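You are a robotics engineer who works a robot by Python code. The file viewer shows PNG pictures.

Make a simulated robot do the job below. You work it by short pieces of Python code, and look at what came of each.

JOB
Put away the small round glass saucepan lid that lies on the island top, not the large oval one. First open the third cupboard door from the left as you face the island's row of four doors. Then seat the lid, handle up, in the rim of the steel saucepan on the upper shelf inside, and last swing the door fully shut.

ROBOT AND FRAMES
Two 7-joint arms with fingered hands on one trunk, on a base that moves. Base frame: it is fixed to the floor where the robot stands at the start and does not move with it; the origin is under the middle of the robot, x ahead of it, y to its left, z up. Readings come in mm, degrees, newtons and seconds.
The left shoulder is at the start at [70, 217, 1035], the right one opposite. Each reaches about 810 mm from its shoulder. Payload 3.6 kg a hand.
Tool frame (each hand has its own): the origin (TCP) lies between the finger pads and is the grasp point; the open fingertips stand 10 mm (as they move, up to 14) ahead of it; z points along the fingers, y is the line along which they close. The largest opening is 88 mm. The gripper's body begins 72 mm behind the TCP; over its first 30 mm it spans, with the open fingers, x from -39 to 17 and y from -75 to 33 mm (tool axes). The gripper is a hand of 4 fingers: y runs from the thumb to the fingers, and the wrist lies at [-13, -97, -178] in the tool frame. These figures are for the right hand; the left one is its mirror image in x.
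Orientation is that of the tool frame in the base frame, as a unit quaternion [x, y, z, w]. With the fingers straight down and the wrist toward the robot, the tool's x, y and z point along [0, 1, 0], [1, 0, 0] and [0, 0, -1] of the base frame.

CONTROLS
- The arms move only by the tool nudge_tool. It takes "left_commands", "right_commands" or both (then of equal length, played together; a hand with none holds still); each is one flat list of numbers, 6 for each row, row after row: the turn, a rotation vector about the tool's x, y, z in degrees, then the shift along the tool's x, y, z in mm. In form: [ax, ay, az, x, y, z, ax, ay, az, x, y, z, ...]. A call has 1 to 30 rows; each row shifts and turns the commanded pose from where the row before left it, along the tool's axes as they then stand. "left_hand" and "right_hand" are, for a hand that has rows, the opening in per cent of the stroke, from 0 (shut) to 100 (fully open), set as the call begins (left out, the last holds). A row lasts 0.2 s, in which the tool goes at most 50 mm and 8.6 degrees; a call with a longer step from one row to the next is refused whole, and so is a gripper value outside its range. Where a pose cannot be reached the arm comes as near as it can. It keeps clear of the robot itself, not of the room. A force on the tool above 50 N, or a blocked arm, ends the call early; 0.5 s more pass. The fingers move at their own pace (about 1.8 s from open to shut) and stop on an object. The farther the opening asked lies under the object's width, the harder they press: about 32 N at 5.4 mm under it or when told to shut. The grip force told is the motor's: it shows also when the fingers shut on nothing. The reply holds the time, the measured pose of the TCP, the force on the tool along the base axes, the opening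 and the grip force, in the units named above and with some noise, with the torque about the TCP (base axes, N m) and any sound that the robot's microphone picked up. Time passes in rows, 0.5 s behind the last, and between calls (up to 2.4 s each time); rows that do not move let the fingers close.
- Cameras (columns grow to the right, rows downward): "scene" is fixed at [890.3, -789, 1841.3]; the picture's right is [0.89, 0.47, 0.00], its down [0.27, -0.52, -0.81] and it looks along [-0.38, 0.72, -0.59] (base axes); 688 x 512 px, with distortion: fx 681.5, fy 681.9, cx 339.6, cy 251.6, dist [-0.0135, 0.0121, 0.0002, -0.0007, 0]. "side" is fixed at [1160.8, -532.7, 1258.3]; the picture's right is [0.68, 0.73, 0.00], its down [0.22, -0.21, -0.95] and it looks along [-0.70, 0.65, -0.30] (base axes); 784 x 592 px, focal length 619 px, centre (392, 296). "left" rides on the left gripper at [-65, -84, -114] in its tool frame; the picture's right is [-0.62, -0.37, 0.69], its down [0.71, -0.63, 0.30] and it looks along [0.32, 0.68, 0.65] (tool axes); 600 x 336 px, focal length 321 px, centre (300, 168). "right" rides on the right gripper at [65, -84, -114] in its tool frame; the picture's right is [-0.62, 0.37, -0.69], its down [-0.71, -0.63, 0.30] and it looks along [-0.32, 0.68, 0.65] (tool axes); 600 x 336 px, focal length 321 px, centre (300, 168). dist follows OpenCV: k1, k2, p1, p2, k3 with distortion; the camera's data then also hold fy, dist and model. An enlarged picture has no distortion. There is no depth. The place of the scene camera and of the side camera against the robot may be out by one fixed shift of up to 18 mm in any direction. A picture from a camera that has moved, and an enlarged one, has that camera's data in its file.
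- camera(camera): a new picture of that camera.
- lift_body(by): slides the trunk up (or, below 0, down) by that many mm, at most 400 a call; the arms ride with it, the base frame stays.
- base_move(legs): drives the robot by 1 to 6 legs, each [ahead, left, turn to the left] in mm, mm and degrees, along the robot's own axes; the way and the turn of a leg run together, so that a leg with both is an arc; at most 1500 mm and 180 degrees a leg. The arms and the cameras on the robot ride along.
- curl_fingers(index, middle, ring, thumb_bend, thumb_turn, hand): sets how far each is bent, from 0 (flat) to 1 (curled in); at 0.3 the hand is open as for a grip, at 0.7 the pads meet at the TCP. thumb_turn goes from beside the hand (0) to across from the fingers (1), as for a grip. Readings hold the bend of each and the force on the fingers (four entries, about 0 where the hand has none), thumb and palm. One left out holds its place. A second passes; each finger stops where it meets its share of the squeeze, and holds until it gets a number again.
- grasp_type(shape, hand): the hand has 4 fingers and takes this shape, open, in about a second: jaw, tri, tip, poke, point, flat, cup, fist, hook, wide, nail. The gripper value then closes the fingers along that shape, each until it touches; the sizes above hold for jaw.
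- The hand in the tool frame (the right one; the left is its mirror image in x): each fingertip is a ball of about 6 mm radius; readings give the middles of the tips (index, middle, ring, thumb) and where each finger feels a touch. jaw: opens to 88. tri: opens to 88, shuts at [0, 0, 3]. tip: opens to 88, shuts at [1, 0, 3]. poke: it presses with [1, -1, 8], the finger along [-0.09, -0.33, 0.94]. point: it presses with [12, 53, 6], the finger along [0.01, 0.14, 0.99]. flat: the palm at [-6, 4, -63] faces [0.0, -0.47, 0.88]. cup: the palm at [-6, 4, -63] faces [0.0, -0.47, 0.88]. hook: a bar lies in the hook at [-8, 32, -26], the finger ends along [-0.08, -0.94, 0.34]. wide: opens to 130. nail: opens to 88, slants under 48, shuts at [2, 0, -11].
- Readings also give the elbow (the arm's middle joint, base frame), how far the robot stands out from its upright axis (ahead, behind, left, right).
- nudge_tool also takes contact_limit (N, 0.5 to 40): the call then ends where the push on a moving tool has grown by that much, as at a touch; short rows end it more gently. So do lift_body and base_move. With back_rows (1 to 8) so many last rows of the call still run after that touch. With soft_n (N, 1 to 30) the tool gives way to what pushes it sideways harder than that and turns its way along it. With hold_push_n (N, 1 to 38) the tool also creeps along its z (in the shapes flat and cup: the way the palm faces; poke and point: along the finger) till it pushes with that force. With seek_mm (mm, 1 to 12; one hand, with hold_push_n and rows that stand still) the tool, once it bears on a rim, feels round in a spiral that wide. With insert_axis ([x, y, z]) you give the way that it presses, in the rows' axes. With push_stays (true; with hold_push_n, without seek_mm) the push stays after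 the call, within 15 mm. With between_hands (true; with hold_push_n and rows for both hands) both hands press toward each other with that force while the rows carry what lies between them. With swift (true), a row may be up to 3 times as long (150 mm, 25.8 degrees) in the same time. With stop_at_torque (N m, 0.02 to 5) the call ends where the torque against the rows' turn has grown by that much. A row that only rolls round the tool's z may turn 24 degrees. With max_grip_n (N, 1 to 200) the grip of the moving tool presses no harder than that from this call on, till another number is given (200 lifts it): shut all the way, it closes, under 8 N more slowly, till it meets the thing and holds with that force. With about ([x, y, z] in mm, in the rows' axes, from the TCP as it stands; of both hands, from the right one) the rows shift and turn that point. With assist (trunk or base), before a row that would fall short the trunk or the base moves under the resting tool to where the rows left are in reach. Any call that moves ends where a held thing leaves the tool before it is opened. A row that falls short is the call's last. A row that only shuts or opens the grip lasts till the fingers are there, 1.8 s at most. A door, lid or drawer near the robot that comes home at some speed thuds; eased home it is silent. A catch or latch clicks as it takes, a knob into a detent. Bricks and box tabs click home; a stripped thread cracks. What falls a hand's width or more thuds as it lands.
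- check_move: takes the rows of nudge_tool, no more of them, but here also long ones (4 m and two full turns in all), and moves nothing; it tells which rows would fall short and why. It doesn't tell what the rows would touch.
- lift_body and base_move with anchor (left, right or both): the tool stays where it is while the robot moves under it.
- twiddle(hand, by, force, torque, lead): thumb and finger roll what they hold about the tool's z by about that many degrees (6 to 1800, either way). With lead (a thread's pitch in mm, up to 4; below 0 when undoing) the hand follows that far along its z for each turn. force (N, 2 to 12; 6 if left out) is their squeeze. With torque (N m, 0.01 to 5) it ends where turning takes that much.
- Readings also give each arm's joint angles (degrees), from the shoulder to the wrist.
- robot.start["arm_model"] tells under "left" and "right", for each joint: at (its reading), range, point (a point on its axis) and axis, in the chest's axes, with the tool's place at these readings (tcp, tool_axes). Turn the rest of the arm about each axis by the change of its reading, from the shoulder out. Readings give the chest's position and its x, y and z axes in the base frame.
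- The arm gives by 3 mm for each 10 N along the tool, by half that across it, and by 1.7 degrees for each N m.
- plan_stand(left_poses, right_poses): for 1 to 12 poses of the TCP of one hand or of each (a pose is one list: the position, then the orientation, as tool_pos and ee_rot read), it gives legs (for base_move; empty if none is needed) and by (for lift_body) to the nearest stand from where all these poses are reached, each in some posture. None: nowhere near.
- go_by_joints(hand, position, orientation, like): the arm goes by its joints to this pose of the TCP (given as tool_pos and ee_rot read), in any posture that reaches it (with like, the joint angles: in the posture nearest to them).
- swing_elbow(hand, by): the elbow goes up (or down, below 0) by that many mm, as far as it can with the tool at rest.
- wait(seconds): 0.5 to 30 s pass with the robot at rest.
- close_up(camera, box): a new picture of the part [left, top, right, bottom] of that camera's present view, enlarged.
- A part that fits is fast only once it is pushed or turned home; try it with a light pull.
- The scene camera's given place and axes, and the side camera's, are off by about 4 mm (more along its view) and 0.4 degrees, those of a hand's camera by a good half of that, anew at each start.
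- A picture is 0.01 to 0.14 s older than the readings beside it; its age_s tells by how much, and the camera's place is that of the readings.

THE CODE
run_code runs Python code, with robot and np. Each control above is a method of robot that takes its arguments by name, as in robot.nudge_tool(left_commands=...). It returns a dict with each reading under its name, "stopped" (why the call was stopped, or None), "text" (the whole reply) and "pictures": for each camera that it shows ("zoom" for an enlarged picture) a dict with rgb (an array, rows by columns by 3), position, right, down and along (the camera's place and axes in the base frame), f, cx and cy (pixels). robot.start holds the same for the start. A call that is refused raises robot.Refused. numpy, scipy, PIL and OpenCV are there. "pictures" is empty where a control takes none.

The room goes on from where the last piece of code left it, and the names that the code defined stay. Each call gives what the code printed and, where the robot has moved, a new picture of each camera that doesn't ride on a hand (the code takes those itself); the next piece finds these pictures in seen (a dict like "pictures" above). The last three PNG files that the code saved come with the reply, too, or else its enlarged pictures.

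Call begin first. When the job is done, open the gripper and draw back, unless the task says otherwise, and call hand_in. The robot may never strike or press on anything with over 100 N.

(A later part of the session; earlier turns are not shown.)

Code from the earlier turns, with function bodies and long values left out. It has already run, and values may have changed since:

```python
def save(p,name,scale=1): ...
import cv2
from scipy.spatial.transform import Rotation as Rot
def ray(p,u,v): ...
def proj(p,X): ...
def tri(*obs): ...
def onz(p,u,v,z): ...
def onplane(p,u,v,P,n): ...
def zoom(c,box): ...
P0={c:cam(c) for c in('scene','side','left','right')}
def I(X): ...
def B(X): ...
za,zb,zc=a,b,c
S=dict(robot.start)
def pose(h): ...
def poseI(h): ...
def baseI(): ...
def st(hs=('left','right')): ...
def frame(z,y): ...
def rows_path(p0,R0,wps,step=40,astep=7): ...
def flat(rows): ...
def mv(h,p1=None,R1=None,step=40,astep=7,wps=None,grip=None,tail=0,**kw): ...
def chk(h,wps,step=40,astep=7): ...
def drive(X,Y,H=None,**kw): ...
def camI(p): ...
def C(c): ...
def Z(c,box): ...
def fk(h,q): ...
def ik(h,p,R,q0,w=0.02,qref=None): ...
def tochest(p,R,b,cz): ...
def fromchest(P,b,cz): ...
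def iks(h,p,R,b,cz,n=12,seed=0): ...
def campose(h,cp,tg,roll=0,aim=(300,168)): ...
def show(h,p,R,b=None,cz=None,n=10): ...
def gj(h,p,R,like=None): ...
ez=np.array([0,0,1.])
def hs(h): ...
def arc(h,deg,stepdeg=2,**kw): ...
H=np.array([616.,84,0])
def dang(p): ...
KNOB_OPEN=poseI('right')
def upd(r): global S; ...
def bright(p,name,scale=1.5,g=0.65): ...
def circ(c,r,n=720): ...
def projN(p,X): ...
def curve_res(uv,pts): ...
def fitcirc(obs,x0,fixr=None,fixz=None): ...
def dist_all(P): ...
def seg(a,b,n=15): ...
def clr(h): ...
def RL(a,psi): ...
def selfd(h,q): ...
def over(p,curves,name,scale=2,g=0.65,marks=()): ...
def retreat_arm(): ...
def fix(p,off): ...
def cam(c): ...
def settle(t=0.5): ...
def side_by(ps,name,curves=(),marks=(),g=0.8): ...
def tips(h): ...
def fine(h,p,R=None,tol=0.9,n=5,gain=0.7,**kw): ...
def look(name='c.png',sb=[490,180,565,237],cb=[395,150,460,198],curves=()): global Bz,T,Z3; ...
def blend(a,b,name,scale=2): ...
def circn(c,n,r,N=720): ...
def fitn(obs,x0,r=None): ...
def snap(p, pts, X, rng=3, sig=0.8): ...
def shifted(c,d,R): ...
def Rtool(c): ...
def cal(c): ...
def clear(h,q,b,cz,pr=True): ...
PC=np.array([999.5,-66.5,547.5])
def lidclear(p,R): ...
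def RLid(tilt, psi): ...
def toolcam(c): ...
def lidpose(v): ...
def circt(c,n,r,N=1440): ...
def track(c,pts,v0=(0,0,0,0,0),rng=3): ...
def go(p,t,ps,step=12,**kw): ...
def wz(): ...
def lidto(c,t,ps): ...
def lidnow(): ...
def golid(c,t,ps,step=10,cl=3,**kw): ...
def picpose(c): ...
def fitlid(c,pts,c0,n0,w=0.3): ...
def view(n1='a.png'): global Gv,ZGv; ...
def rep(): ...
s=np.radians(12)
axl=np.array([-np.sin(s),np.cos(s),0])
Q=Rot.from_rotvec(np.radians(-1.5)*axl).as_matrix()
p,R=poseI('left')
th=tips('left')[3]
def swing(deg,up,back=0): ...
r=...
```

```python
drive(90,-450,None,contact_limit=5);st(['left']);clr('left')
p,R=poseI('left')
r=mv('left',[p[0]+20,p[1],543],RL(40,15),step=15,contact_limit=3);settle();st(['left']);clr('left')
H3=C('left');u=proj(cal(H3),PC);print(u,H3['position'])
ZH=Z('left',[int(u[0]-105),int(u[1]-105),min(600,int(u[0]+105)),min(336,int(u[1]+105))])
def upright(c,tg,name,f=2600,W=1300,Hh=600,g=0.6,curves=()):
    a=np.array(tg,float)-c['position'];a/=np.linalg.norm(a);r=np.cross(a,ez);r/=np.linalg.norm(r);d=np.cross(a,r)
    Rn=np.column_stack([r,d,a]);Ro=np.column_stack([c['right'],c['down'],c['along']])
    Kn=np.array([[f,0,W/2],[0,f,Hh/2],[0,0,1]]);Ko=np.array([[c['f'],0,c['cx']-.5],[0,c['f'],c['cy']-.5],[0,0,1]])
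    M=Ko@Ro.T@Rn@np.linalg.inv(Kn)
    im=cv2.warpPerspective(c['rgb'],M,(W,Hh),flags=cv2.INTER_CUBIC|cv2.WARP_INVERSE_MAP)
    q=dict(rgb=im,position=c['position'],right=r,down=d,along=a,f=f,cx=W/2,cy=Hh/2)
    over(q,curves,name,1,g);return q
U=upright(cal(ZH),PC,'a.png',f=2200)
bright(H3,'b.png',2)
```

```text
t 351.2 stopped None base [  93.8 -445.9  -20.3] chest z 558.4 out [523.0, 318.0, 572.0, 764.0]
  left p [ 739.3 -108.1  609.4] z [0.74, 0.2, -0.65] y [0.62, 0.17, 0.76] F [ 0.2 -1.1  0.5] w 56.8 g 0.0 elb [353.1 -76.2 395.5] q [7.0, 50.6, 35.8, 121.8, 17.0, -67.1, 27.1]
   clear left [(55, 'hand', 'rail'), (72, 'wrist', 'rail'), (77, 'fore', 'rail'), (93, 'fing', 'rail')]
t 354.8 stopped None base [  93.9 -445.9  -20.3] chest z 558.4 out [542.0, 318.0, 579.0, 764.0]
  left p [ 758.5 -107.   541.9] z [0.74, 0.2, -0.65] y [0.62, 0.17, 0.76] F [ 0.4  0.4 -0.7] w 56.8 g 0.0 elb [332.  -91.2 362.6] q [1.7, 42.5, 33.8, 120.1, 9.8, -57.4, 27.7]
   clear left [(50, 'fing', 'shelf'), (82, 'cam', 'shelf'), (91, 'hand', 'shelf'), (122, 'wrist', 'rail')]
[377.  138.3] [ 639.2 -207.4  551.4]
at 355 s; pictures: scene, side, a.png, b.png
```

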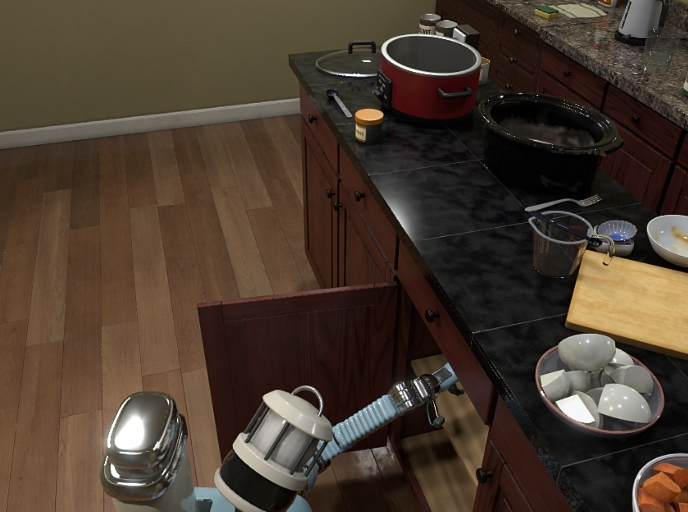

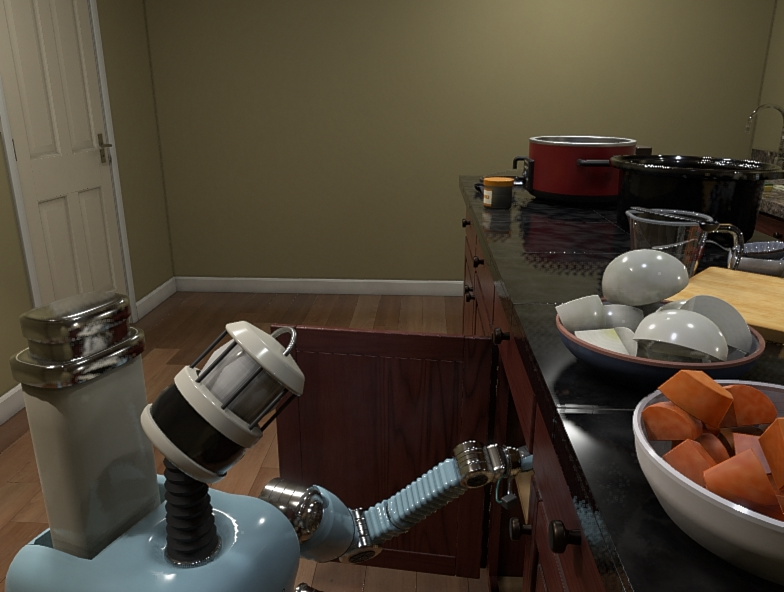

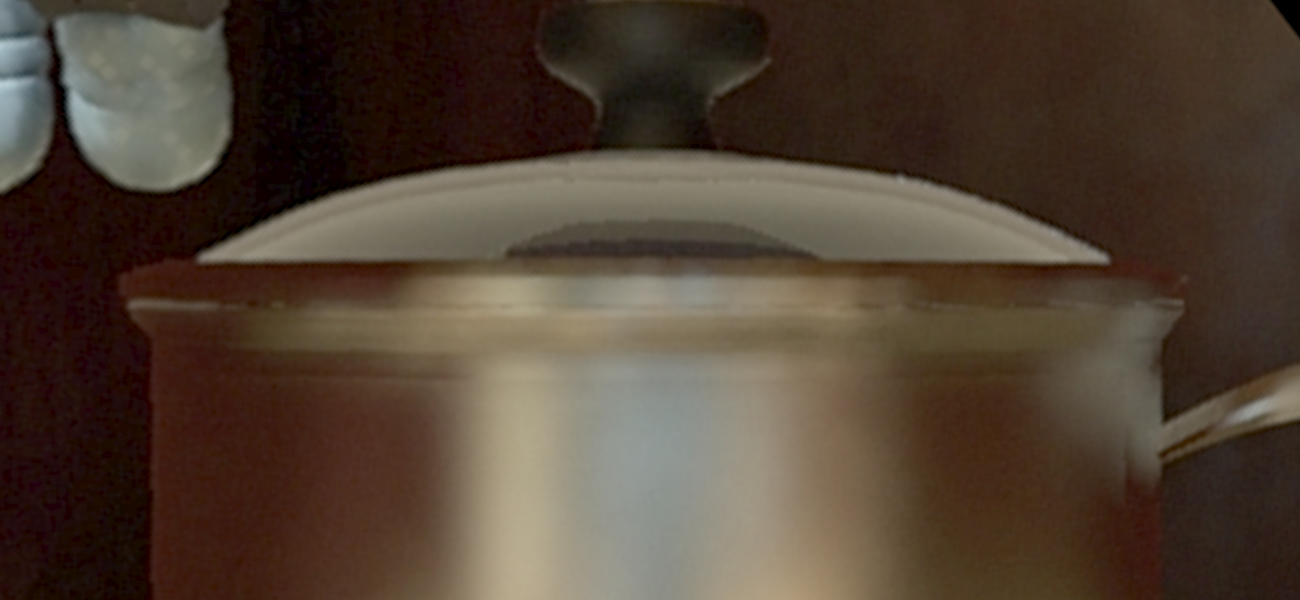

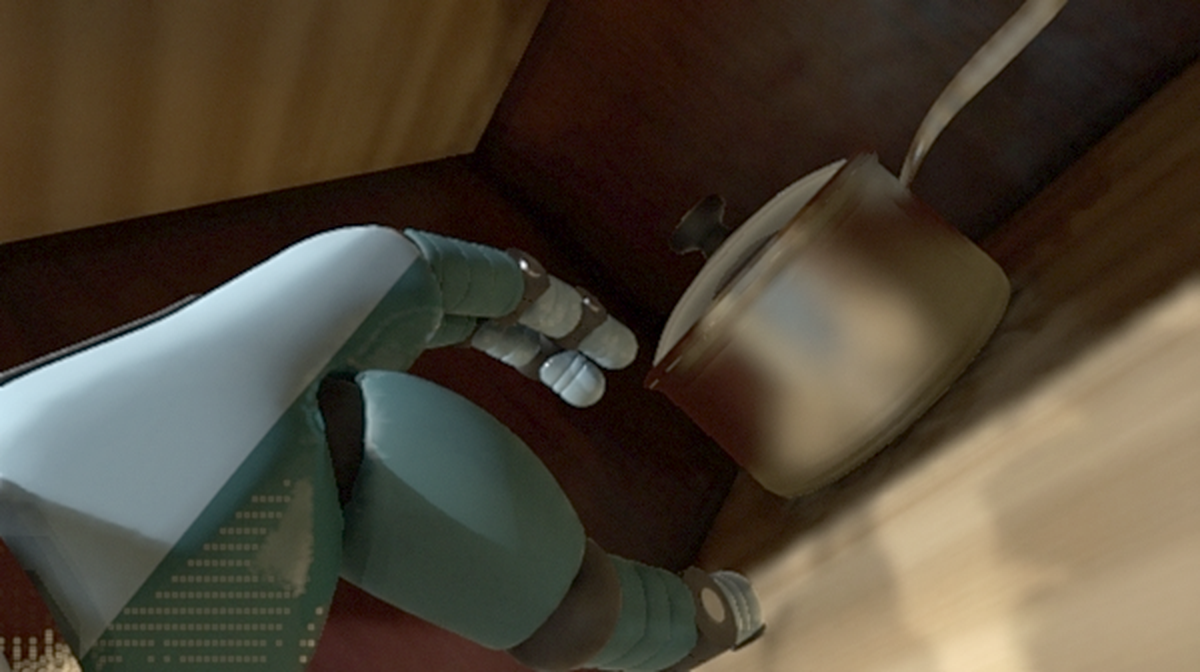

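```python
p,R=poseI('left');mv('left',p+[0,0,50],R,step=20)
drive(-300,-450,None);st(['left']);clr('left')
drive(-600,-450,0)
upd(robot.lift_body(by=790-S['chest position'][2]));st()
b=baseI();cz=S['chest position'][2];Rb=Rot.from_euler('z',b[2],degrees=True).as_matrix()
pL,RLq,_,_=fk('left',[8.5,108.8,25.3,104.6,120.7,-71.9,-15.0])
try: gj('left',fromchest(pL,b,cz),Rb@RLq,[8.5,108.8,25.3,104.6,120.7,-71.9,-15.0])
except robot.Refused as e: print(e)
BK=[-223,716,-61]
pk,Rk=KNOB_OPEN;Rk=frame([Rk[0,2],Rk[1,2],0],[Rk[0,1],Rk[1,1],0]);print(pk,Rk.round(2))
pc,Rc=tochest(pk-55*Rk[:,2],Rk,BK,790)
q,e,m=ik('right',pc,Rc,np.array([88,7.5,-103,77.5,-5.7,-65.8,13.5]),qref=np.array([88,7.5,-103,77.5,-5.7,-65.8,13.5]));print(q,e,m)
try: gj('right',fromchest(pc,b,cz),Rb@Rc,q)
except robot.Refused as e: print(e)
st()
```

```text
t 361.4 stopped None base [-296.1 -458.7  -19.9] chest z 558.3 out [541.0, 317.0, 579.0, 764.0]
  left p [ 367.5 -115.6  591.4] z [0.74, 0.2, -0.65] y [0.62, 0.17, 0.76] F [-0.4  0.8 -0.1] w 56.8 g 0.0 elb [-36.6 -83.4 394.6] q [7.6, 49.5, 32.6, 118.6, 14.2, -63.3, 28.1]
   clear left [(162, 'fing', 'door'), (176, 'hand', 'door'), (193, 'upper', 'door'), (201, 'fore', 'door')]
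t 371.4 stopped None base [-593.8 -448.8   -0.2] chest z 790.1 out [541.0, 340.0, 579.0, 765.0]
  left p [-86.6  98.8 823. ] z [0.62, 0.44, -0.65] y [0.53, 0.37, 0.76] F [-0.5 -0.4  1.2] w 56.8 g 0.0 elb [-473.8  -14.1  626. ] q [7.6, 49.4, 32.7, 118.6, 14.3, -63.2, 27.9]
  right p [ -198.4 -1193.8   857.5] z [0.48, -0.88, 0.04] y [0.31, 0.21, 0.93] F [-0.3 -0.8  0.5] w 87.7 g 0.0 elb [-507.8 -861.9  590.5] q [-0.1, 39.7, 55.1, 95.9, -6.6, -0.8, 6.3]
[145.2 142.7 688.2] [[ 0.   1.  -0.1]
 [-0.  -0.1 -1. ]
 [-1.   0.   0. ]]
[  87.5    5.7 -102.1   85.2   -4.7  -76.    12.9] 0.001653122341509798 28.73112959040463
t 379.3 stopped None base [-593.8 -448.8   -0.2] chest z 787.7 out [672.0, 340.0, 544.0, 373.0]
  left p [-139.6 -126.2  881.7] z [0.18, 0.07, -0.98] y [0.79, -0.6, 0.11] F [-0.5 -0.5  0.1] w 56.8 g 0.0 elb [-514.6   23.7  901.1] q [10.7, 111.2, 21.8, 104.4, 123.2, -70.0, -16.2]
  right p [  41.  -377.6  689. ] z [0.84, -0.54, 0.0] y [0.54, 0.84, 0.0] F [-0.2  0.6  0.2] w 87.7 g 0.0 elb [-245.3 -668.9  758.4] q [84.6, 6.5, -98.8, 85.5, -7.1, -75.8, 10.2]
at 379 s; pictures: scene, side
```

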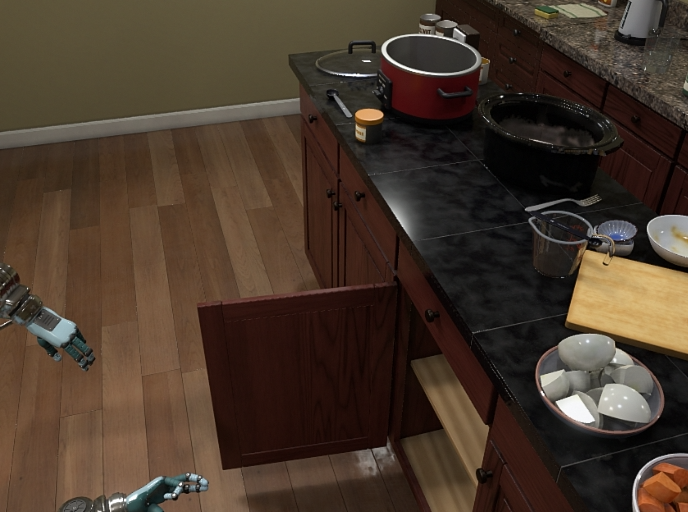

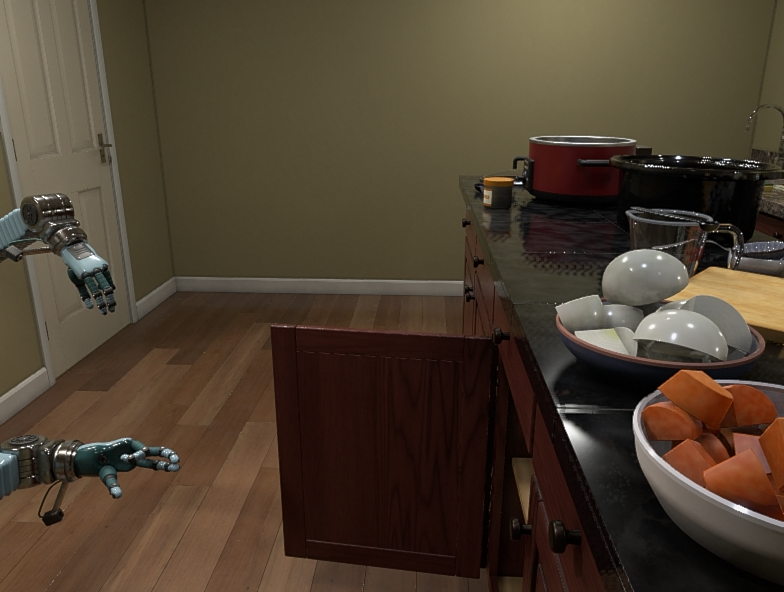

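```python
drive(-640,-450,None);drive(-640,790,-61);drive(-223,790,-61);st()
drive(-223,722,None,contact_limit=5);settle();st(['right'])
upd(robot.nudge_tool(right_commands=[0]*6,right_hand=64));settle()
Rr=C('right');over(Rr,[],'a.png',1.5,0.7,marks=[pk-13*Rk[:,2]]+tips('right'))
print(poseI('right')[1].T@(pk-poseI('right')[0]))
```

```text
t 410.0 stopped None base [-223.   790.   -60.4] chest z 788.7 out [673.0, 321.0, 544.0, 373.0]
  left p [283.4 559.3 881.6] z [0.15, -0.13, -0.98] y [-0.13, -0.99, 0.11] F [ 0.4 -0.6 -0.8] w 56.8 g 0.1 elb [225.7 962.5 902.2] q [10.7, 111.1, 21.8, 104.3, 123.1, -70.1, -16.2]
  right p [154.  278.5 688.8] z [-0.06, -1.0, 0.0] y [1.0, -0.06, -0.0] F [0.3 0.6 0.2] w 87.7 g 0.1 elb [-242.6  384.3  756.3] q [84.5, 6.5, -98.7, 85.4, -7.3, -75.7, 9.9]
t 413.1 stopped None base [-224.4  727.2  -60.3] chest z 788.8 out [673.0, 330.0, 544.0, 371.0]
  right p [152.5 210.5 688.7] z [-0.06, -1.0, 0.0] y [1.0, -0.06, -0.0] F [-0.5 -0.2 -0.8] w 87.7 g 0.0 elb [-242.5  318.1  761. ] q [84.5, 6.5, -98.7, 85.4, -7.3, -75.7, 9.9]
[ 0.5 -3.4 67.9]
at 415 s; pictures: scene, side, a.png
```

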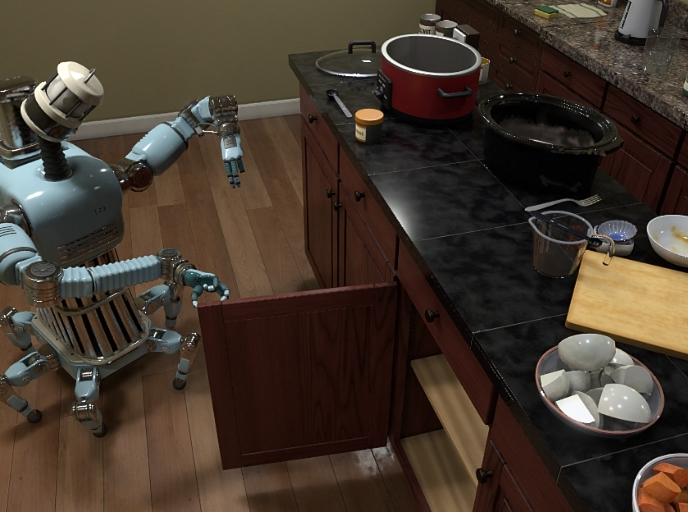

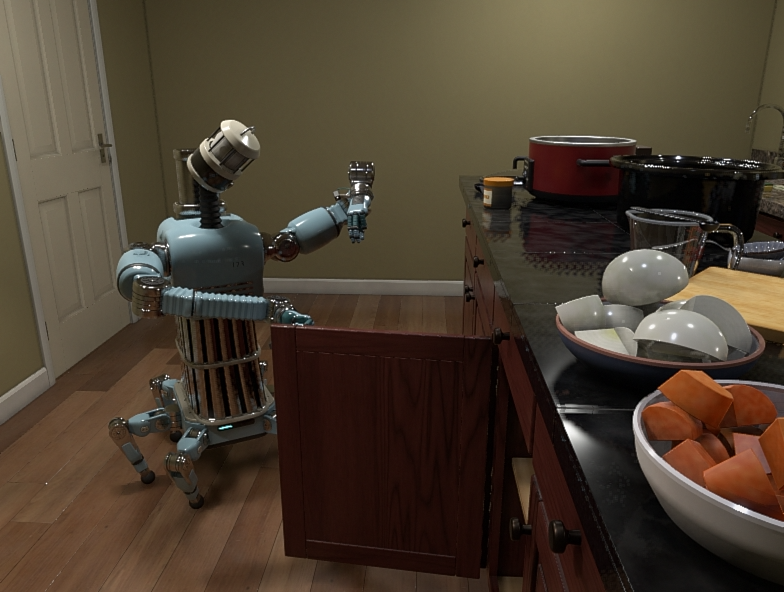

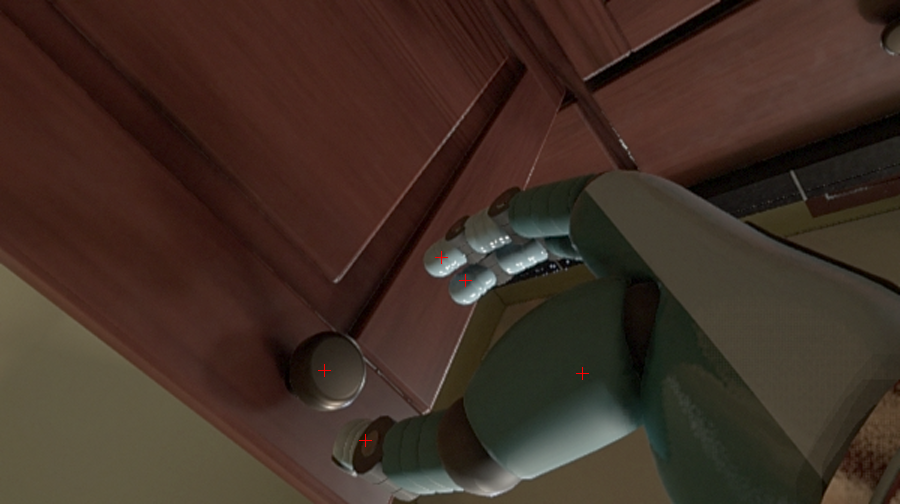

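```python
tgt=pk+2.5*Rk[:,1]+[0,0,0.3]
Ra=Rr
mv('right',tgt-22*Rk[:,2],Rk,step=15);fine('right',tgt-22*Rk[:,2],Rk,n=3)
r=mv('right',tgt-2*Rk[:,2],Rk,step=5,contact_limit=2.5);fine('right',tgt-2*Rk[:,2],Rk,n=4,contact_limit=2.5);st(['right']);hs('right')
Rr=C('right');over(Rr,[],'a.png',1.5,0.8)
```

```text
fine right 0 [-0.7  0.1 -0.2]
fine right 0 [-0.8  0.2  0.2]
t 418.9 stopped None base [-224.4  726.9  -60.3] chest z 788.8 out [719.0, 330.0, 544.0, 371.0]
  right p [147.  144.7 688.7] z [-0.07, -1.0, 0.0] y [1.0, -0.07, -0.0] F [ 0.1 -0.1 -0.7] w 55.5 g 0.1 elb [-256.8  310.2  757.2] q [84.3, 9.2, -97.9, 77.5, -8.2, -65.7, 10.6]
   tips [[7.1, 33.7, 3.4], [-5.7, 34.4, 2.5], [-20.6, -5.8, -46.9], [-0.2, -35.7, 1.2]] ff [0.0, 0.0, 0.0, 0.1, 0.0, 0.0] touch None M [-0.03, -0.0, 0.02]
at 419 s; pictures: scene, side, a.png
```

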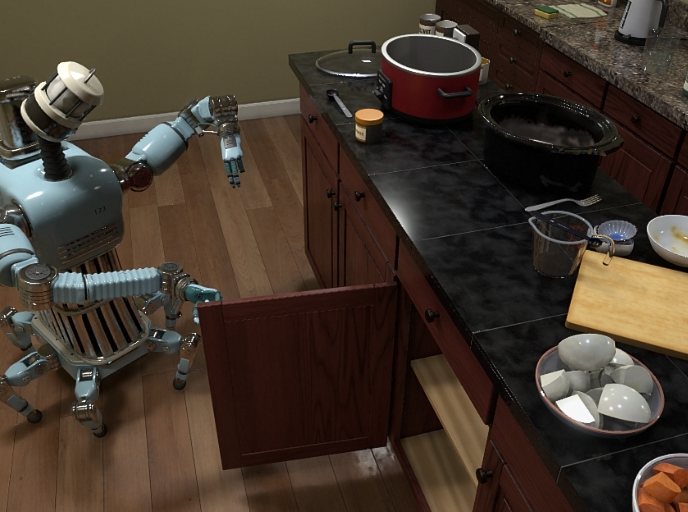

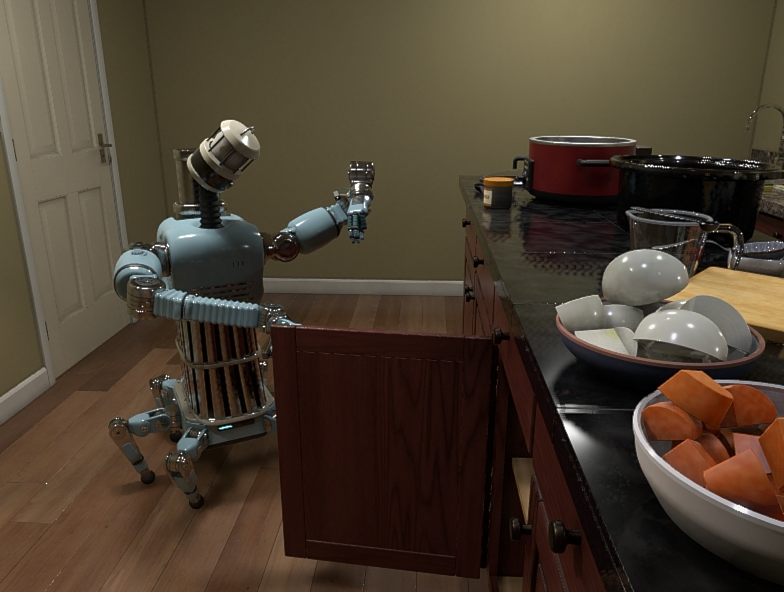

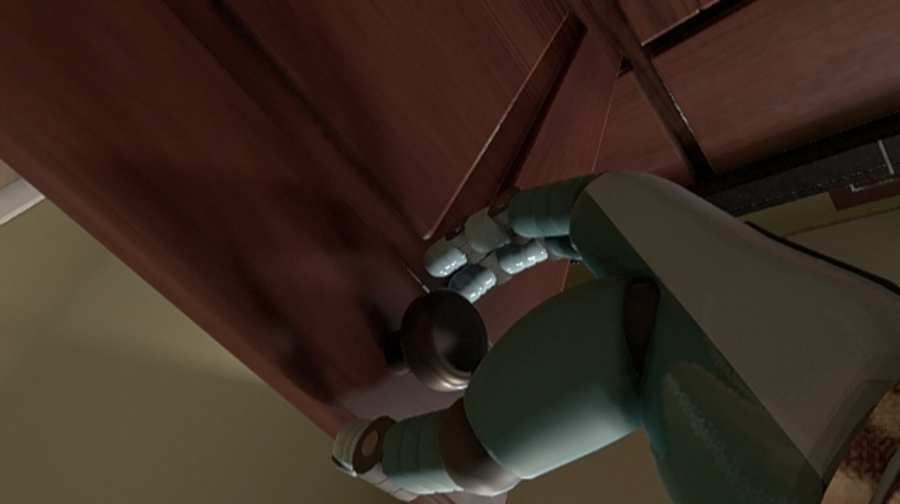

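```python
r=upd(robot.nudge_tool(right_commands=[0]*6,right_hand=0,max_grip_n=14));settle();st(['right']);hs('right')
def doorstep(d,s=2,**kw):
    r=arc('right',-d,s,**kw);st(['right']);hs('right');print('door',round(dang(poseI('right')[0]),1),'radius',round(np.linalg.norm((poseI('right')[0]-H)[:2]),1))
    return (not r['stopped']) and not any(('out of reach' in k or 'leant' in k) for k in r)
ok=8<S['right_gripper_width']<22
print(ok)
if ok: ok=doorstep(10)
if ok:
    r=drive(-330,510,-47,anchor='right');st(['right']);hs('right');ok=not r['stopped']
if ok: ok=doorstep(15)
```

```text
t 422.8 stopped None base [-224.4  726.9  -60.3] chest z 788.8 out [708.0, 330.0, 544.0, 371.0]
  right p [147.7 143.7 687.6] z [-0.06, -1.0, -0.0] y [1.0, -0.06, 0.0] F [-0.1  0.2 -0.7] w 12.3 g 9.5 elb [-255.9  310.5  758.5] q [84.2, 9.4, -97.7, 77.5, -8.3, -65.3, 10.9]
   tips [[6.9, 9.4, 3.0], [-7.2, 9.4, 3.6], [-21.0, -4.5, -54.5], [-0.3, -13.4, 2.1]] ff [6.8, 5.1, 0.1, 0.0, 14.1, 0.0] touch [[7.0, 12.7, -6.8], [-6.6, 6.3, 3.3], None, [1.0, -13.5, -3.8]] M [-0.04, -0.01, 0.04]
True
t 424.3 stopped None base [-224.3  727.   -60.3] chest z 789.8 out [774.0, 330.0, 545.0, 371.0]
  right p [143.3  61.2 689. ] z [0.12, -0.99, -0.0] y [0.99, 0.12, 0.0] F [ 1.4 -0.5 -0.7] w 12.1 g 13.8 elb [-282.4  300.6  760.7] q [84.8, 15.5, -98.0, 68.0, -13.7, -40.1, 16.6]
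   tips [[6.9, 9.4, 3.0], [-7.1, 10.7, 3.0], [-20.4, -2.8, -55.6], [-0.1, -12.1, 1.5]] ff [9.9, 9.1, 0.0, 0.0, 19.6, 0.0] touch [[7.0, 13.3, -7.2], [-5.4, 7.0, 4.1], None, [1.8, -13.8, -3.1]] M [-0.05, 0.01, 0.02]
door 85.7 radius 473.3
  !! cut short : leg 1
t 429.4 stopped None base [-319.4  529.4  -60.4] chest z 790.1 out [653.0, 340.0, 545.0, 373.0]
  right p [142.3  62.3 686.9] z [0.12, -0.99, -0.0] y [0.99, 0.12, -0.0] F [ 2.3 -0.   0.2] w 10.9 g 14.2 elb [-285.   162.4  754.3] q [83.2, -7.1, -98.1, 69.8, -8.3, -63.8, 10.1]
   tips [[7.7, 10.1, 5.0], [-7.1, 11.1, 3.5], [-20.4, -2.8, -55.6], [1.4, -10.1, 0.6]] ff [13.3, 11.7, 0.0, 0.0, 13.9, 0.0] touch [[7.5, 15.6, -7.4], [-5.4, 8.1, 4.5], None, [0.6, -12.4, -8.9]] M [-0.13, 0.03, 0.19]
t 431.4 stopped None base [-319.1  529.8  -60.4] chest z 790.7 out [768.0, 339.0, 545.0, 373.0]
  right p [164.4 -60.9 689.1] z [0.38, -0.93, 0.0] y [0.93, 0.38, -0.0] F [ 1.5 -0.2  0.8] w 12.3 g 13.7 elb [-301.2  151.6  739.6] q [78.5, -3.0, -87.9, 47.1, -25.4, -21.8, 15.8]
   tips [[7.7, 9.7, 3.2], [-7.4, 11.2, 4.0], [-20.4, -2.8, -55.6], [1.4, -10.1, 0.6]] ff [10.2, 11.1, 0.1, 0.0, 17.1, 0.0] touch [[7.6, 15.6, -8.2], [-6.4, 9.1, 5.7], None, [0.7, -11.1, -7.6]] M [-0.14, -0.02, 0.2]
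door 70.7 radius 474.2
at 431 s; pictures: scene, side
```

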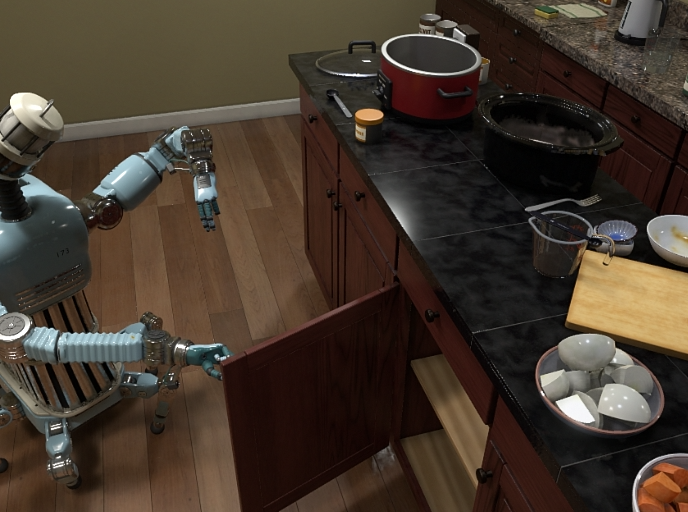

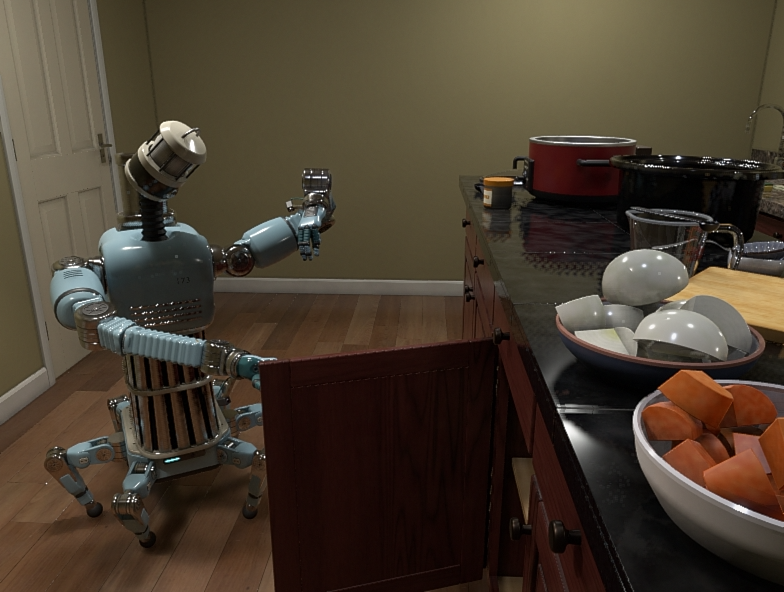

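```python
def drive2(X,Y,Hd,**kw):
    b=baseI();r=upd(robot.base_move(legs=[[0,0,float(Hd-b[2])]],**kw))
    if r['stopped'] or 'cut short' in r: return False
    r=drive(X,Y,None,**kw);st(['right']);hs('right')
    return not(r['stopped'] or 'cut short' in r)
ok=drive2(-378,215,-25,anchor='right')
if ok: ok=doorstep(14) and doorstep(14)
```

```text
t 446.9 stopped None base [-383.7  217.8  -25.7] chest z 789.2 out [636.0, 326.0, 545.0, 371.0]
  right p [161.4 -63.7 687.9] z [0.38, -0.92, 0.01] y [0.92, 0.38, -0.0] F [ 9.2  2.  -0.6] w 11.2 g 14.2 elb [-208.5 -180.7  712.6] q [73.4, 19.4, -87.7, 99.5, -16.4, -84.6, 0.3]
   tips [[8.3, 12.7, 4.0], [-6.8, 14.1, 3.9], [-20.4, -2.8, -55.6], [2.2, -8.0, 0.8]] ff [12.3, 10.7, 0.0, 0.1, 11.0, 0.0] touch [[8.0, 16.6, -6.7], [-4.9, 11.6, 6.3], None, [0.8, -8.9, -9.6]] M [-0.06, -0.04, 0.12]
t 448.7 stopped None base [-383.6  217.8  -25.7] chest z 788.1 out [720.0, 325.0, 544.0, 417.0]
  right p [ 211.9 -167.3  687.7] z [0.6, -0.8, 0.01] y [0.8, 0.6, -0.0] F [3.2 2.2 0.3] w 9.7 g 13.9 elb [-258.8 -236.4  727.5] q [76.0, 34.8, -87.2, 93.3, -16.2, -49.2, 5.6]
   tips [[9.2, 12.2, 3.9], [-6.7, 11.5, 4.1], [-20.4, -2.8, -55.6], [2.3, -8.6, 1.0]] ff [11.5, 9.2, 0.1, 0.0, 12.5, 0.0] touch [[7.5, 16.1, -6.8], [-5.0, 10.2, 4.6], None, [1.8, -10.5, -8.6]] M [-0.08, -0.02, 0.21]
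door 56.6 radius 475.8
t 450.5 stopped None base [-383.6  217.8  -25.7] chest z 788.2 out [821.0, 325.0, 544.0, 399.0]
  right p [ 282.5 -257.3  688.2] z [0.78, -0.62, 0.01] y [0.62, 0.78, -0.0] F [ 3.1  2.5 -0.8] w 9.1 g 13.4 elb [-242.5 -217.1  715.2] q [71.7, 28.9, -73.2, 60.6, -33.3, -5.8, 15.3]
   tips [[9.2, 12.2, 3.9], [-6.7, 11.5, 4.1], [-20.4, -2.8, -55.6], [2.3, -8.6, 1.0]] ff [12.7, 10.8, 0.0, 0.1, 13.0, 0.0] touch [[8.4, 15.9, -7.7], [-6.3, 9.9, 6.0], None, [1.1, -10.4, -8.7]] M [-0.07, -0.07, 0.14]
door 42.8 radius 477.2
at 450 s; pictures: scene, side
```

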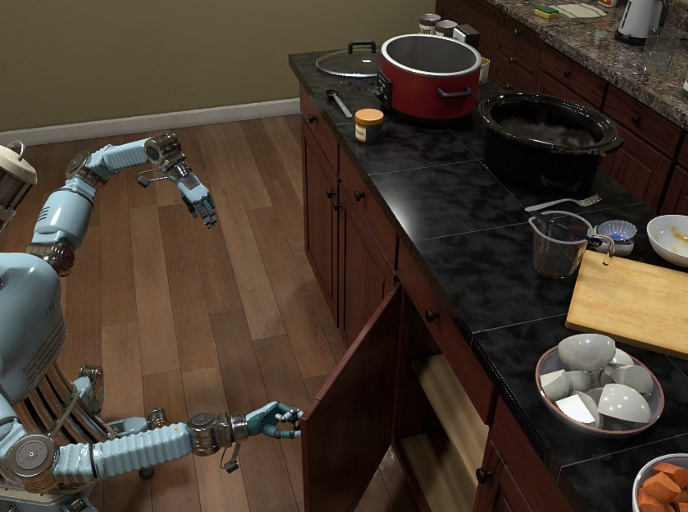

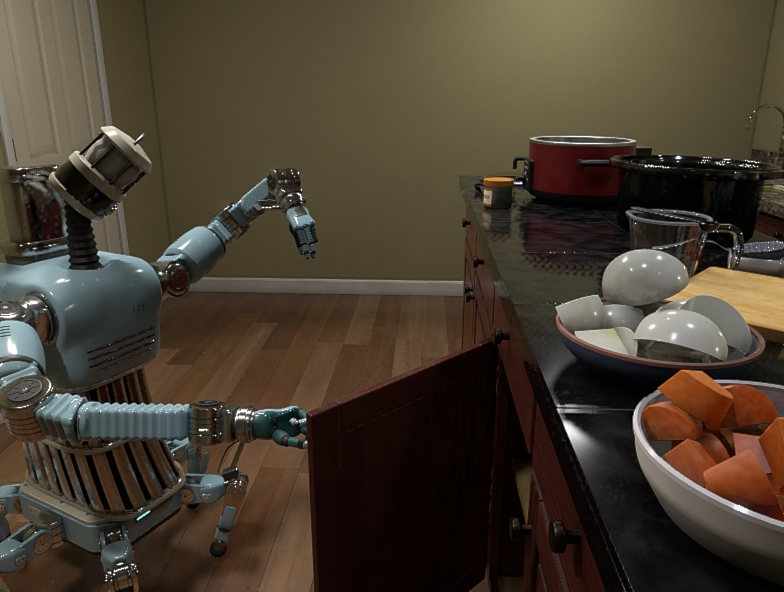

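```python
def ease():
    settle();p,R=poseI('right');F=I(S['right_mean force']);fy=F@R[:,1]
    if abs(fy)>2: mv('right',p+R[:,1]*np.clip(0.6*fy,-4,4),R,step=2)
    settle();print('ease',round(fy,1),'->',round(I(S['right_mean force'])@R[:,1],1))
ease()
ok=drive2(-285,-95,0,anchor='right')
if ok: ease(); ok=doorstep(15) and doorstep(14)
if ok:
    r=drive(-140,-245,None,anchor='right');st();hs('right');ease()
```

```text
ease 3.9 -> 1.4
t 464.1 stopped None base [-282.5  -96.4    0.7] chest z 789.1 out [587.0, 318.0, 545.0, 491.0]
  right p [ 288.2 -258.5  690.9] z [0.78, -0.63, 0.02] y [0.63, 0.78, -0.0] F [2.7 0.9 0.2] w 11.8 g 14.3 elb [ -46.5 -516.8  701.5] q [59.0, 53.5, -75.4, 126.3, -21.3, -72.5, -2.3]
   tips [[7.5, 11.1, 3.0], [-8.0, 7.7, 2.9], [-20.4, -2.8, -55.6], [3.5, -11.1, 1.1]] ff [13.5, 9.0, 0.0, 0.1, 25.2, 0.0] touch [[6.7, 13.1, -5.8], [-3.7, 5.6, 8.2], None, [4.4, -12.5, -1.3]] M [-0.03, -0.09, -0.02]
ease 1.0 -> 1.8
t 467.2 stopped None base [-284.3  -95.5    0.2] chest z 789.1 out [684.0, 317.0, 545.0, 522.0]
  right p [ 386.7 -331.5  691.3] z [0.91, -0.4, 0.01] y [0.4, 0.91, 0.0] F [ 0.6  1.8 -1.6] w 12.6 g 14.1 elb [ -72.3 -545.6  725.1] q [60.6, 62.5, -70.4, 106.2, -21.6, -29.3, 7.0]
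   tips [[7.0, 10.2, 2.4], [-8.7, 7.3, 1.5], [-20.4, -2.8, -55.6], [2.6, -12.1, 1.1]] ff [13.0, 8.5, 0.0, 0.0, 25.8, 0.0] touch [[7.2, 13.6, -7.0], [-4.0, 5.4, 7.7], None, [4.3, -12.7, -2.2]] M [0.02, -0.08, -0.06]
door 27.4 radius 474.6
t 469.1 stopped None base [-284.3  -95.5    0.2] chest z 789.1 out [790.0, 317.0, 544.0, 470.0]
  right p [ 494.6 -374.6  690.5] z [0.98, -0.18, 0.02] y [0.18, 0.98, -0.0] F [-0.1 -0.4 -6.7] w 12.5 g 14.3 elb [ -20.4 -491.4  696. ] q [59.6, 44.8, -54.1, 65.4, -31.5, 13.5, 6.6]
   tips [[7.0, 10.2, 2.4], [-6.7, 7.8, 2.1], [-20.4, -2.8, -55.6], [2.6, -12.1, 1.1]] ff [12.7, 6.7, 0.1, 0.1, 25.4, 0.0] touch [[7.6, 13.0, -6.2], [-3.7, 6.1, 8.8], None, [3.9, -14.5, -3.1]] M [-0.06, -0.06, 0.07]
door 13.3 radius 474.4
t 474.5 stopped None base [-139.5 -250.     0.5] chest z 788.0 out [645.0, 327.0, 545.0, 509.0]
  left p [312.   81.8 881.9] z [0.19, 0.07, -0.98] y [0.8, -0.59, 0.11] F [0.7 0.3 0.9] w 56.8 g 0.0 elb [-67.4 226.3 898.1] q [10.0, 110.2, 23.1, 104.4, 122.2, -70.7, -15.9]
  right p [ 492.8 -375.1  691. ] z [0.98, -0.18, 0.02] y [0.18, 0.98, 0.0] F [-0.1 -1.6 -4.9] w 11.9 g 14.2 elb [  89.7 -685.8  721.7] q [65.4, 58.7, -77.5, 113.6, -22.6, -27.9, 7.4]
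   tips [[8.0, 10.6, 2.8], [-6.5, 8.7, 3.5], [-20.4, -2.8, -55.6], [3.3, -11.1, 1.2]] ff [13.0, 6.2, 0.1, 0.0, 27.0, 0.0] touch [[6.7, 13.7, -5.7], [-4.5, 6.2, 7.9], None, [5.4, -12.7, -1.0]] M [-0.04, -0.07, -0.09]
ease -0.3 -> 0.2
at 475 s; pictures: scene, side
```

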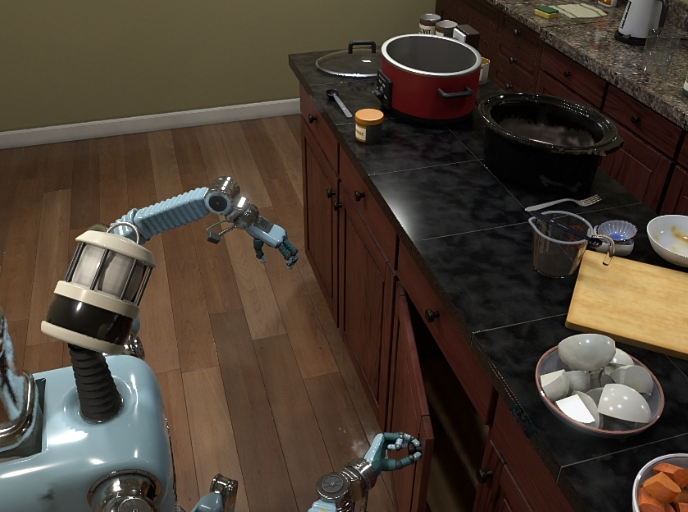

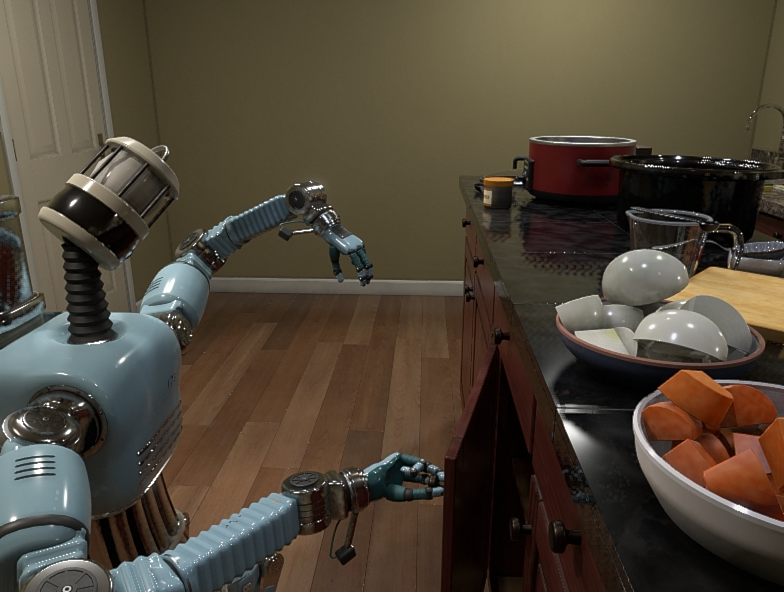

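```python
p,R=poseI('right');mv('right',p+[0,0,-2.5],R,step=2);settle();st(['right'])
ok=doorstep(dang(poseI('right')[0])-4,1.2);settle();print(I(S['right_mean force']))
if ok: ok=doorstep(dang(poseI('right')[0])-1,0.4);settle();print(I(S['right_mean force']))
for i in range(6):
    p,R=poseI('right')
    r=mv('right',p+[2.5,0,0],R,step=1.3);settle();F=I(S['right_mean force']);print(poseI('right')[0],F,[l for l in r['text'].split('\n') if 'sound' in l or 'hear' in l])
    if F[0]<-3: break
A=Z('side',[430,445,560,545]);Cz=Z('scene',[390,390,505,480]);side_by([A,Cz],'a.png')
```

```text
t 476.4 stopped None base [-139.5 -250.     0.5] chest z 788.1 out [645.0, 327.0, 545.0, 509.0]
  right p [ 492.7 -375.   690.7] z [0.98, -0.17, 0.02] y [0.17, 0.98, 0.0] F [-0.6 -0.4 -0.9] w 11.9 g 13.7 elb [  89.7 -685.8  721.7] q [65.1, 58.6, -77.2, 113.5, -23.1, -27.8, 7.7]
t 478.4 stopped None base [-139.5 -250.     0.5] chest z 788.0 out [720.0, 327.0, 545.0, 485.0]
  right p [ 570.4 -388.2  689. ] z [1.0, -0.01, 0.02] y [0.01, 1.0, 0.01] F [0.3 2.  0.1] w 12.0 g 14.0 elb [ 116.7 -653.4  704.8] q [61.2, 49.4, -66.1, 89.7, -30.3, -0.4, 11.6]
   tips [[6.7, 10.2, 2.6], [-7.6, 7.3, 3.2], [-20.4, -2.8, -55.6], [2.5, -12.2, 0.8]] ff [12.8, 10.3, 0.0, 0.0, 23.2, 0.0] touch [[7.1, 12.8, -6.1], [-4.7, 5.8, 8.1], None, [4.2, -12.5, -1.8]] M [0.02, -0.08, -0.01]
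door 4.0 radius 474.4
[ 0.3  2.5 -0.7]
t 481.1 stopped None base [-139.5 -250.     0.5] chest z 787.1 out [748.0, 327.0, 545.0, 465.0]
  right p [ 599.6 -391.3  689.9] z [1.0, 0.04, 0.02] y [-0.04, 1.0, 0.01] F [8.2 4.2 1. ] w 11.6 g 14.5 elb [ 134.1 -636.1  696.3] q [60.8, 43.6, -61.6, 79.0, -31.0, 9.5, 8.9]
   tips [[5.4, 10.9, 4.4], [-7.6, 8.9, 3.5], [-20.4, -2.8, -55.6], [3.1, -12.0, 1.2]] ff [13.6, 13.4, 0.1, 0.0, 15.5, 0.0] touch [[5.7, 13.9, -5.8], [-4.5, 6.2, 8.6], None, [1.9, -13.2, -7.0]] M [-0.02, -0.21, 0.14]
door 0.5 radius 475.6
[8.6 4.8 0.1]
  !! heard : click
[ 601.9 -391.   690.1] [8.9 3.7 1. ] ['heard: click']
[ 603.  -390.6  689.9] [6.1 3.7 0.7] []
[ 604.6 -391.1  690.1] [3.5 4.  0.4] []
[ 604.4 -391.1  689.2] [0.9 2.3 0.4] []
[ 604.6 -391.1  689.3] [-5.6  2.5 -0.5] []
at 487 s; pictures: scene, side, a.png
```

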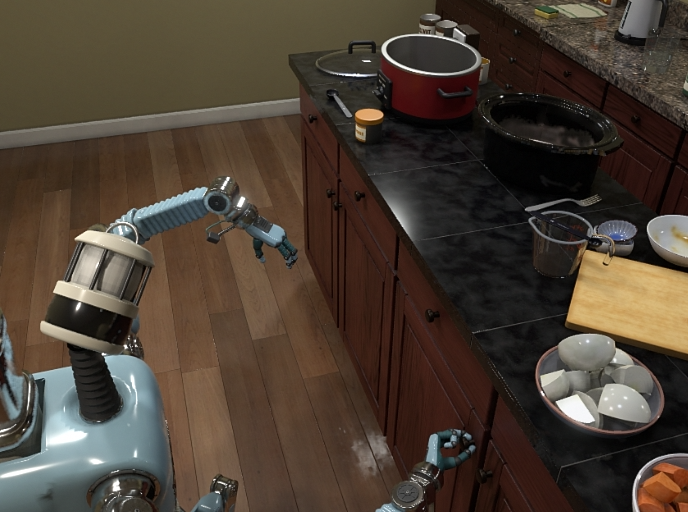

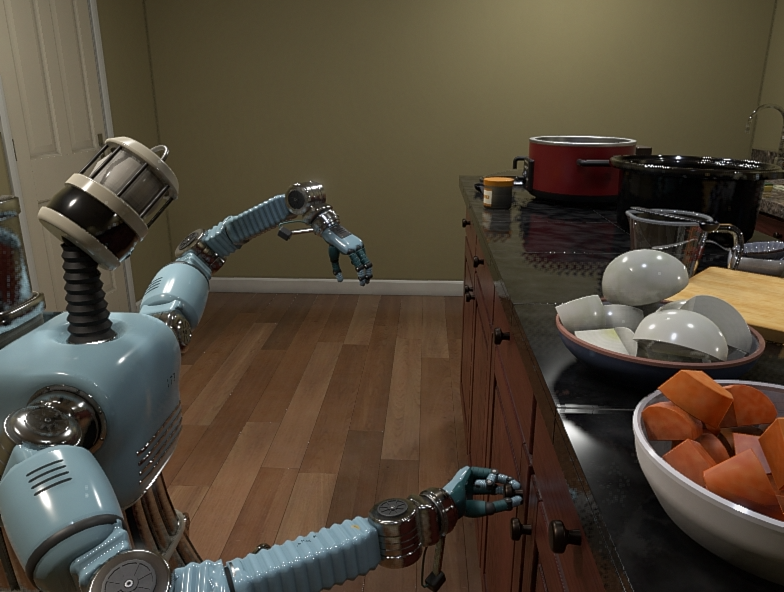

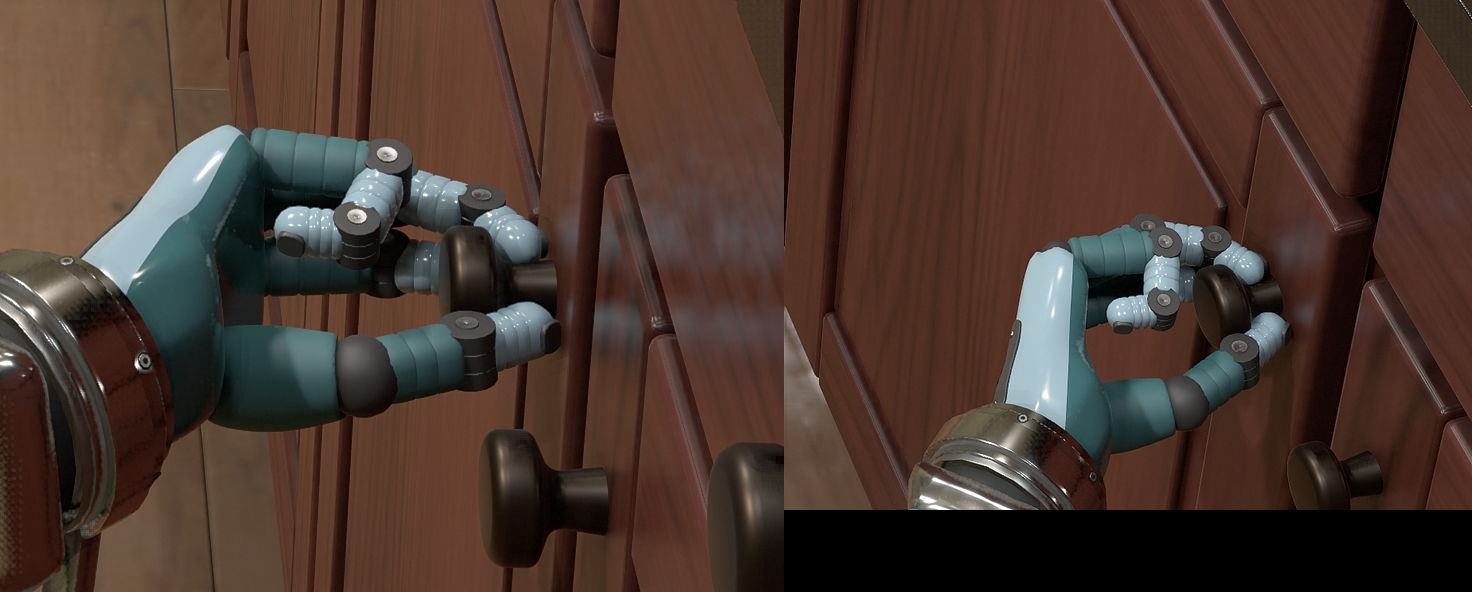

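```python
p,R=poseI('right');mv('right',p+[-3.5,1,0],R,step=2);settle();print(I(S['right_mean force']))
r=upd(robot.nudge_tool(right_commands=[0]*6,right_hand=62));settle();st(['right']);hs('right')
p,R=poseI('right');r=mv('right',p+[-40,0,0],R,step=8);r=mv('right',p+[-120,0,0],R,step=25);st(['right'])
upd(robot.nudge_tool(right_commands=[0]*6,left_commands=[0]*6,right_hand=100,left_hand=100))
drive(-330,-250,None);settle(2);st()
a2=zoom('side',[480,470,610,570]);c2=zoom('scene',[420,400,535,490])
blend(za,a2,'a.png',1);blend(zc,c2,'b.png',1);blend(P0['scene'],cam('scene'),'c.png',1.6)
```

```text
[ 0.8  0.9 -0.7]
t 492.5 stopped None base [-139.5 -250.     0.5] chest z 787.3 out [754.0, 327.0, 545.0, 460.0]
  right p [ 605.4 -390.8  688.3] z [1.0, 0.04, 0.02] y [-0.04, 1.0, 0.0] F [-0.6 -0.6  0.2] w 53.6 g 0.1 elb [ 135.6 -630.9  690.7] q [61.2, 42.3, -61.7, 77.1, -31.2, 9.7, 8.6]
   tips [[7.0, 33.7, 2.5], [-7.3, 32.4, 3.1], [-20.9, -5.6, -46.9], [-0.5, -34.9, 1.7]] ff [0.0, 0.0, 0.1, 0.0, 0.0, 0.1] touch None M [0.0, 0.0, 0.03]
t 495.3 stopped None base [-139.4 -250.     0.5] chest z 787.3 out [635.0, 327.0, 545.0, 526.0]
  right p [ 485.7 -389.9  688.5] z [1.0, 0.04, 0.03] y [-0.04, 1.0, 0.0] F [-0.1 -0.1  0.7] w 53.6 g 0.1 elb [  64.  -699.3  705.2] q [50.9, 62.8, -60.5, 110.9, -29.3, -5.1, 10.5]
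t 501.9 stopped None base [-333.3 -249.2    0.5] chest z 787.3 out [635.0, 323.0, 545.0, 526.0]
  left p [121.4  81.2 881.4] z [0.19, 0.07, -0.98] y [0.8, -0.59, 0.11] F [-0.1 -0.4 -0.5] w 87.6 g 0.1 elb [-257.2  225.2  897. ] q [10.1, 110.2, 23.1, 104.4, 122.2, -70.7, -15.9]
  right p [ 295.7 -389.6  688.8] z [1.0, 0.04, 0.02] y [-0.04, 1.0, 0.0] F [ 0.8  0.6 -0.5] w 87.0 g 0.0 elb [-129.4 -698.4  703.8] q [50.8, 62.7, -60.4, 110.7, -29.3, -5.0, 10.5]
at 502 s; pictures: scene, side, a.png, b.png, c.png
```

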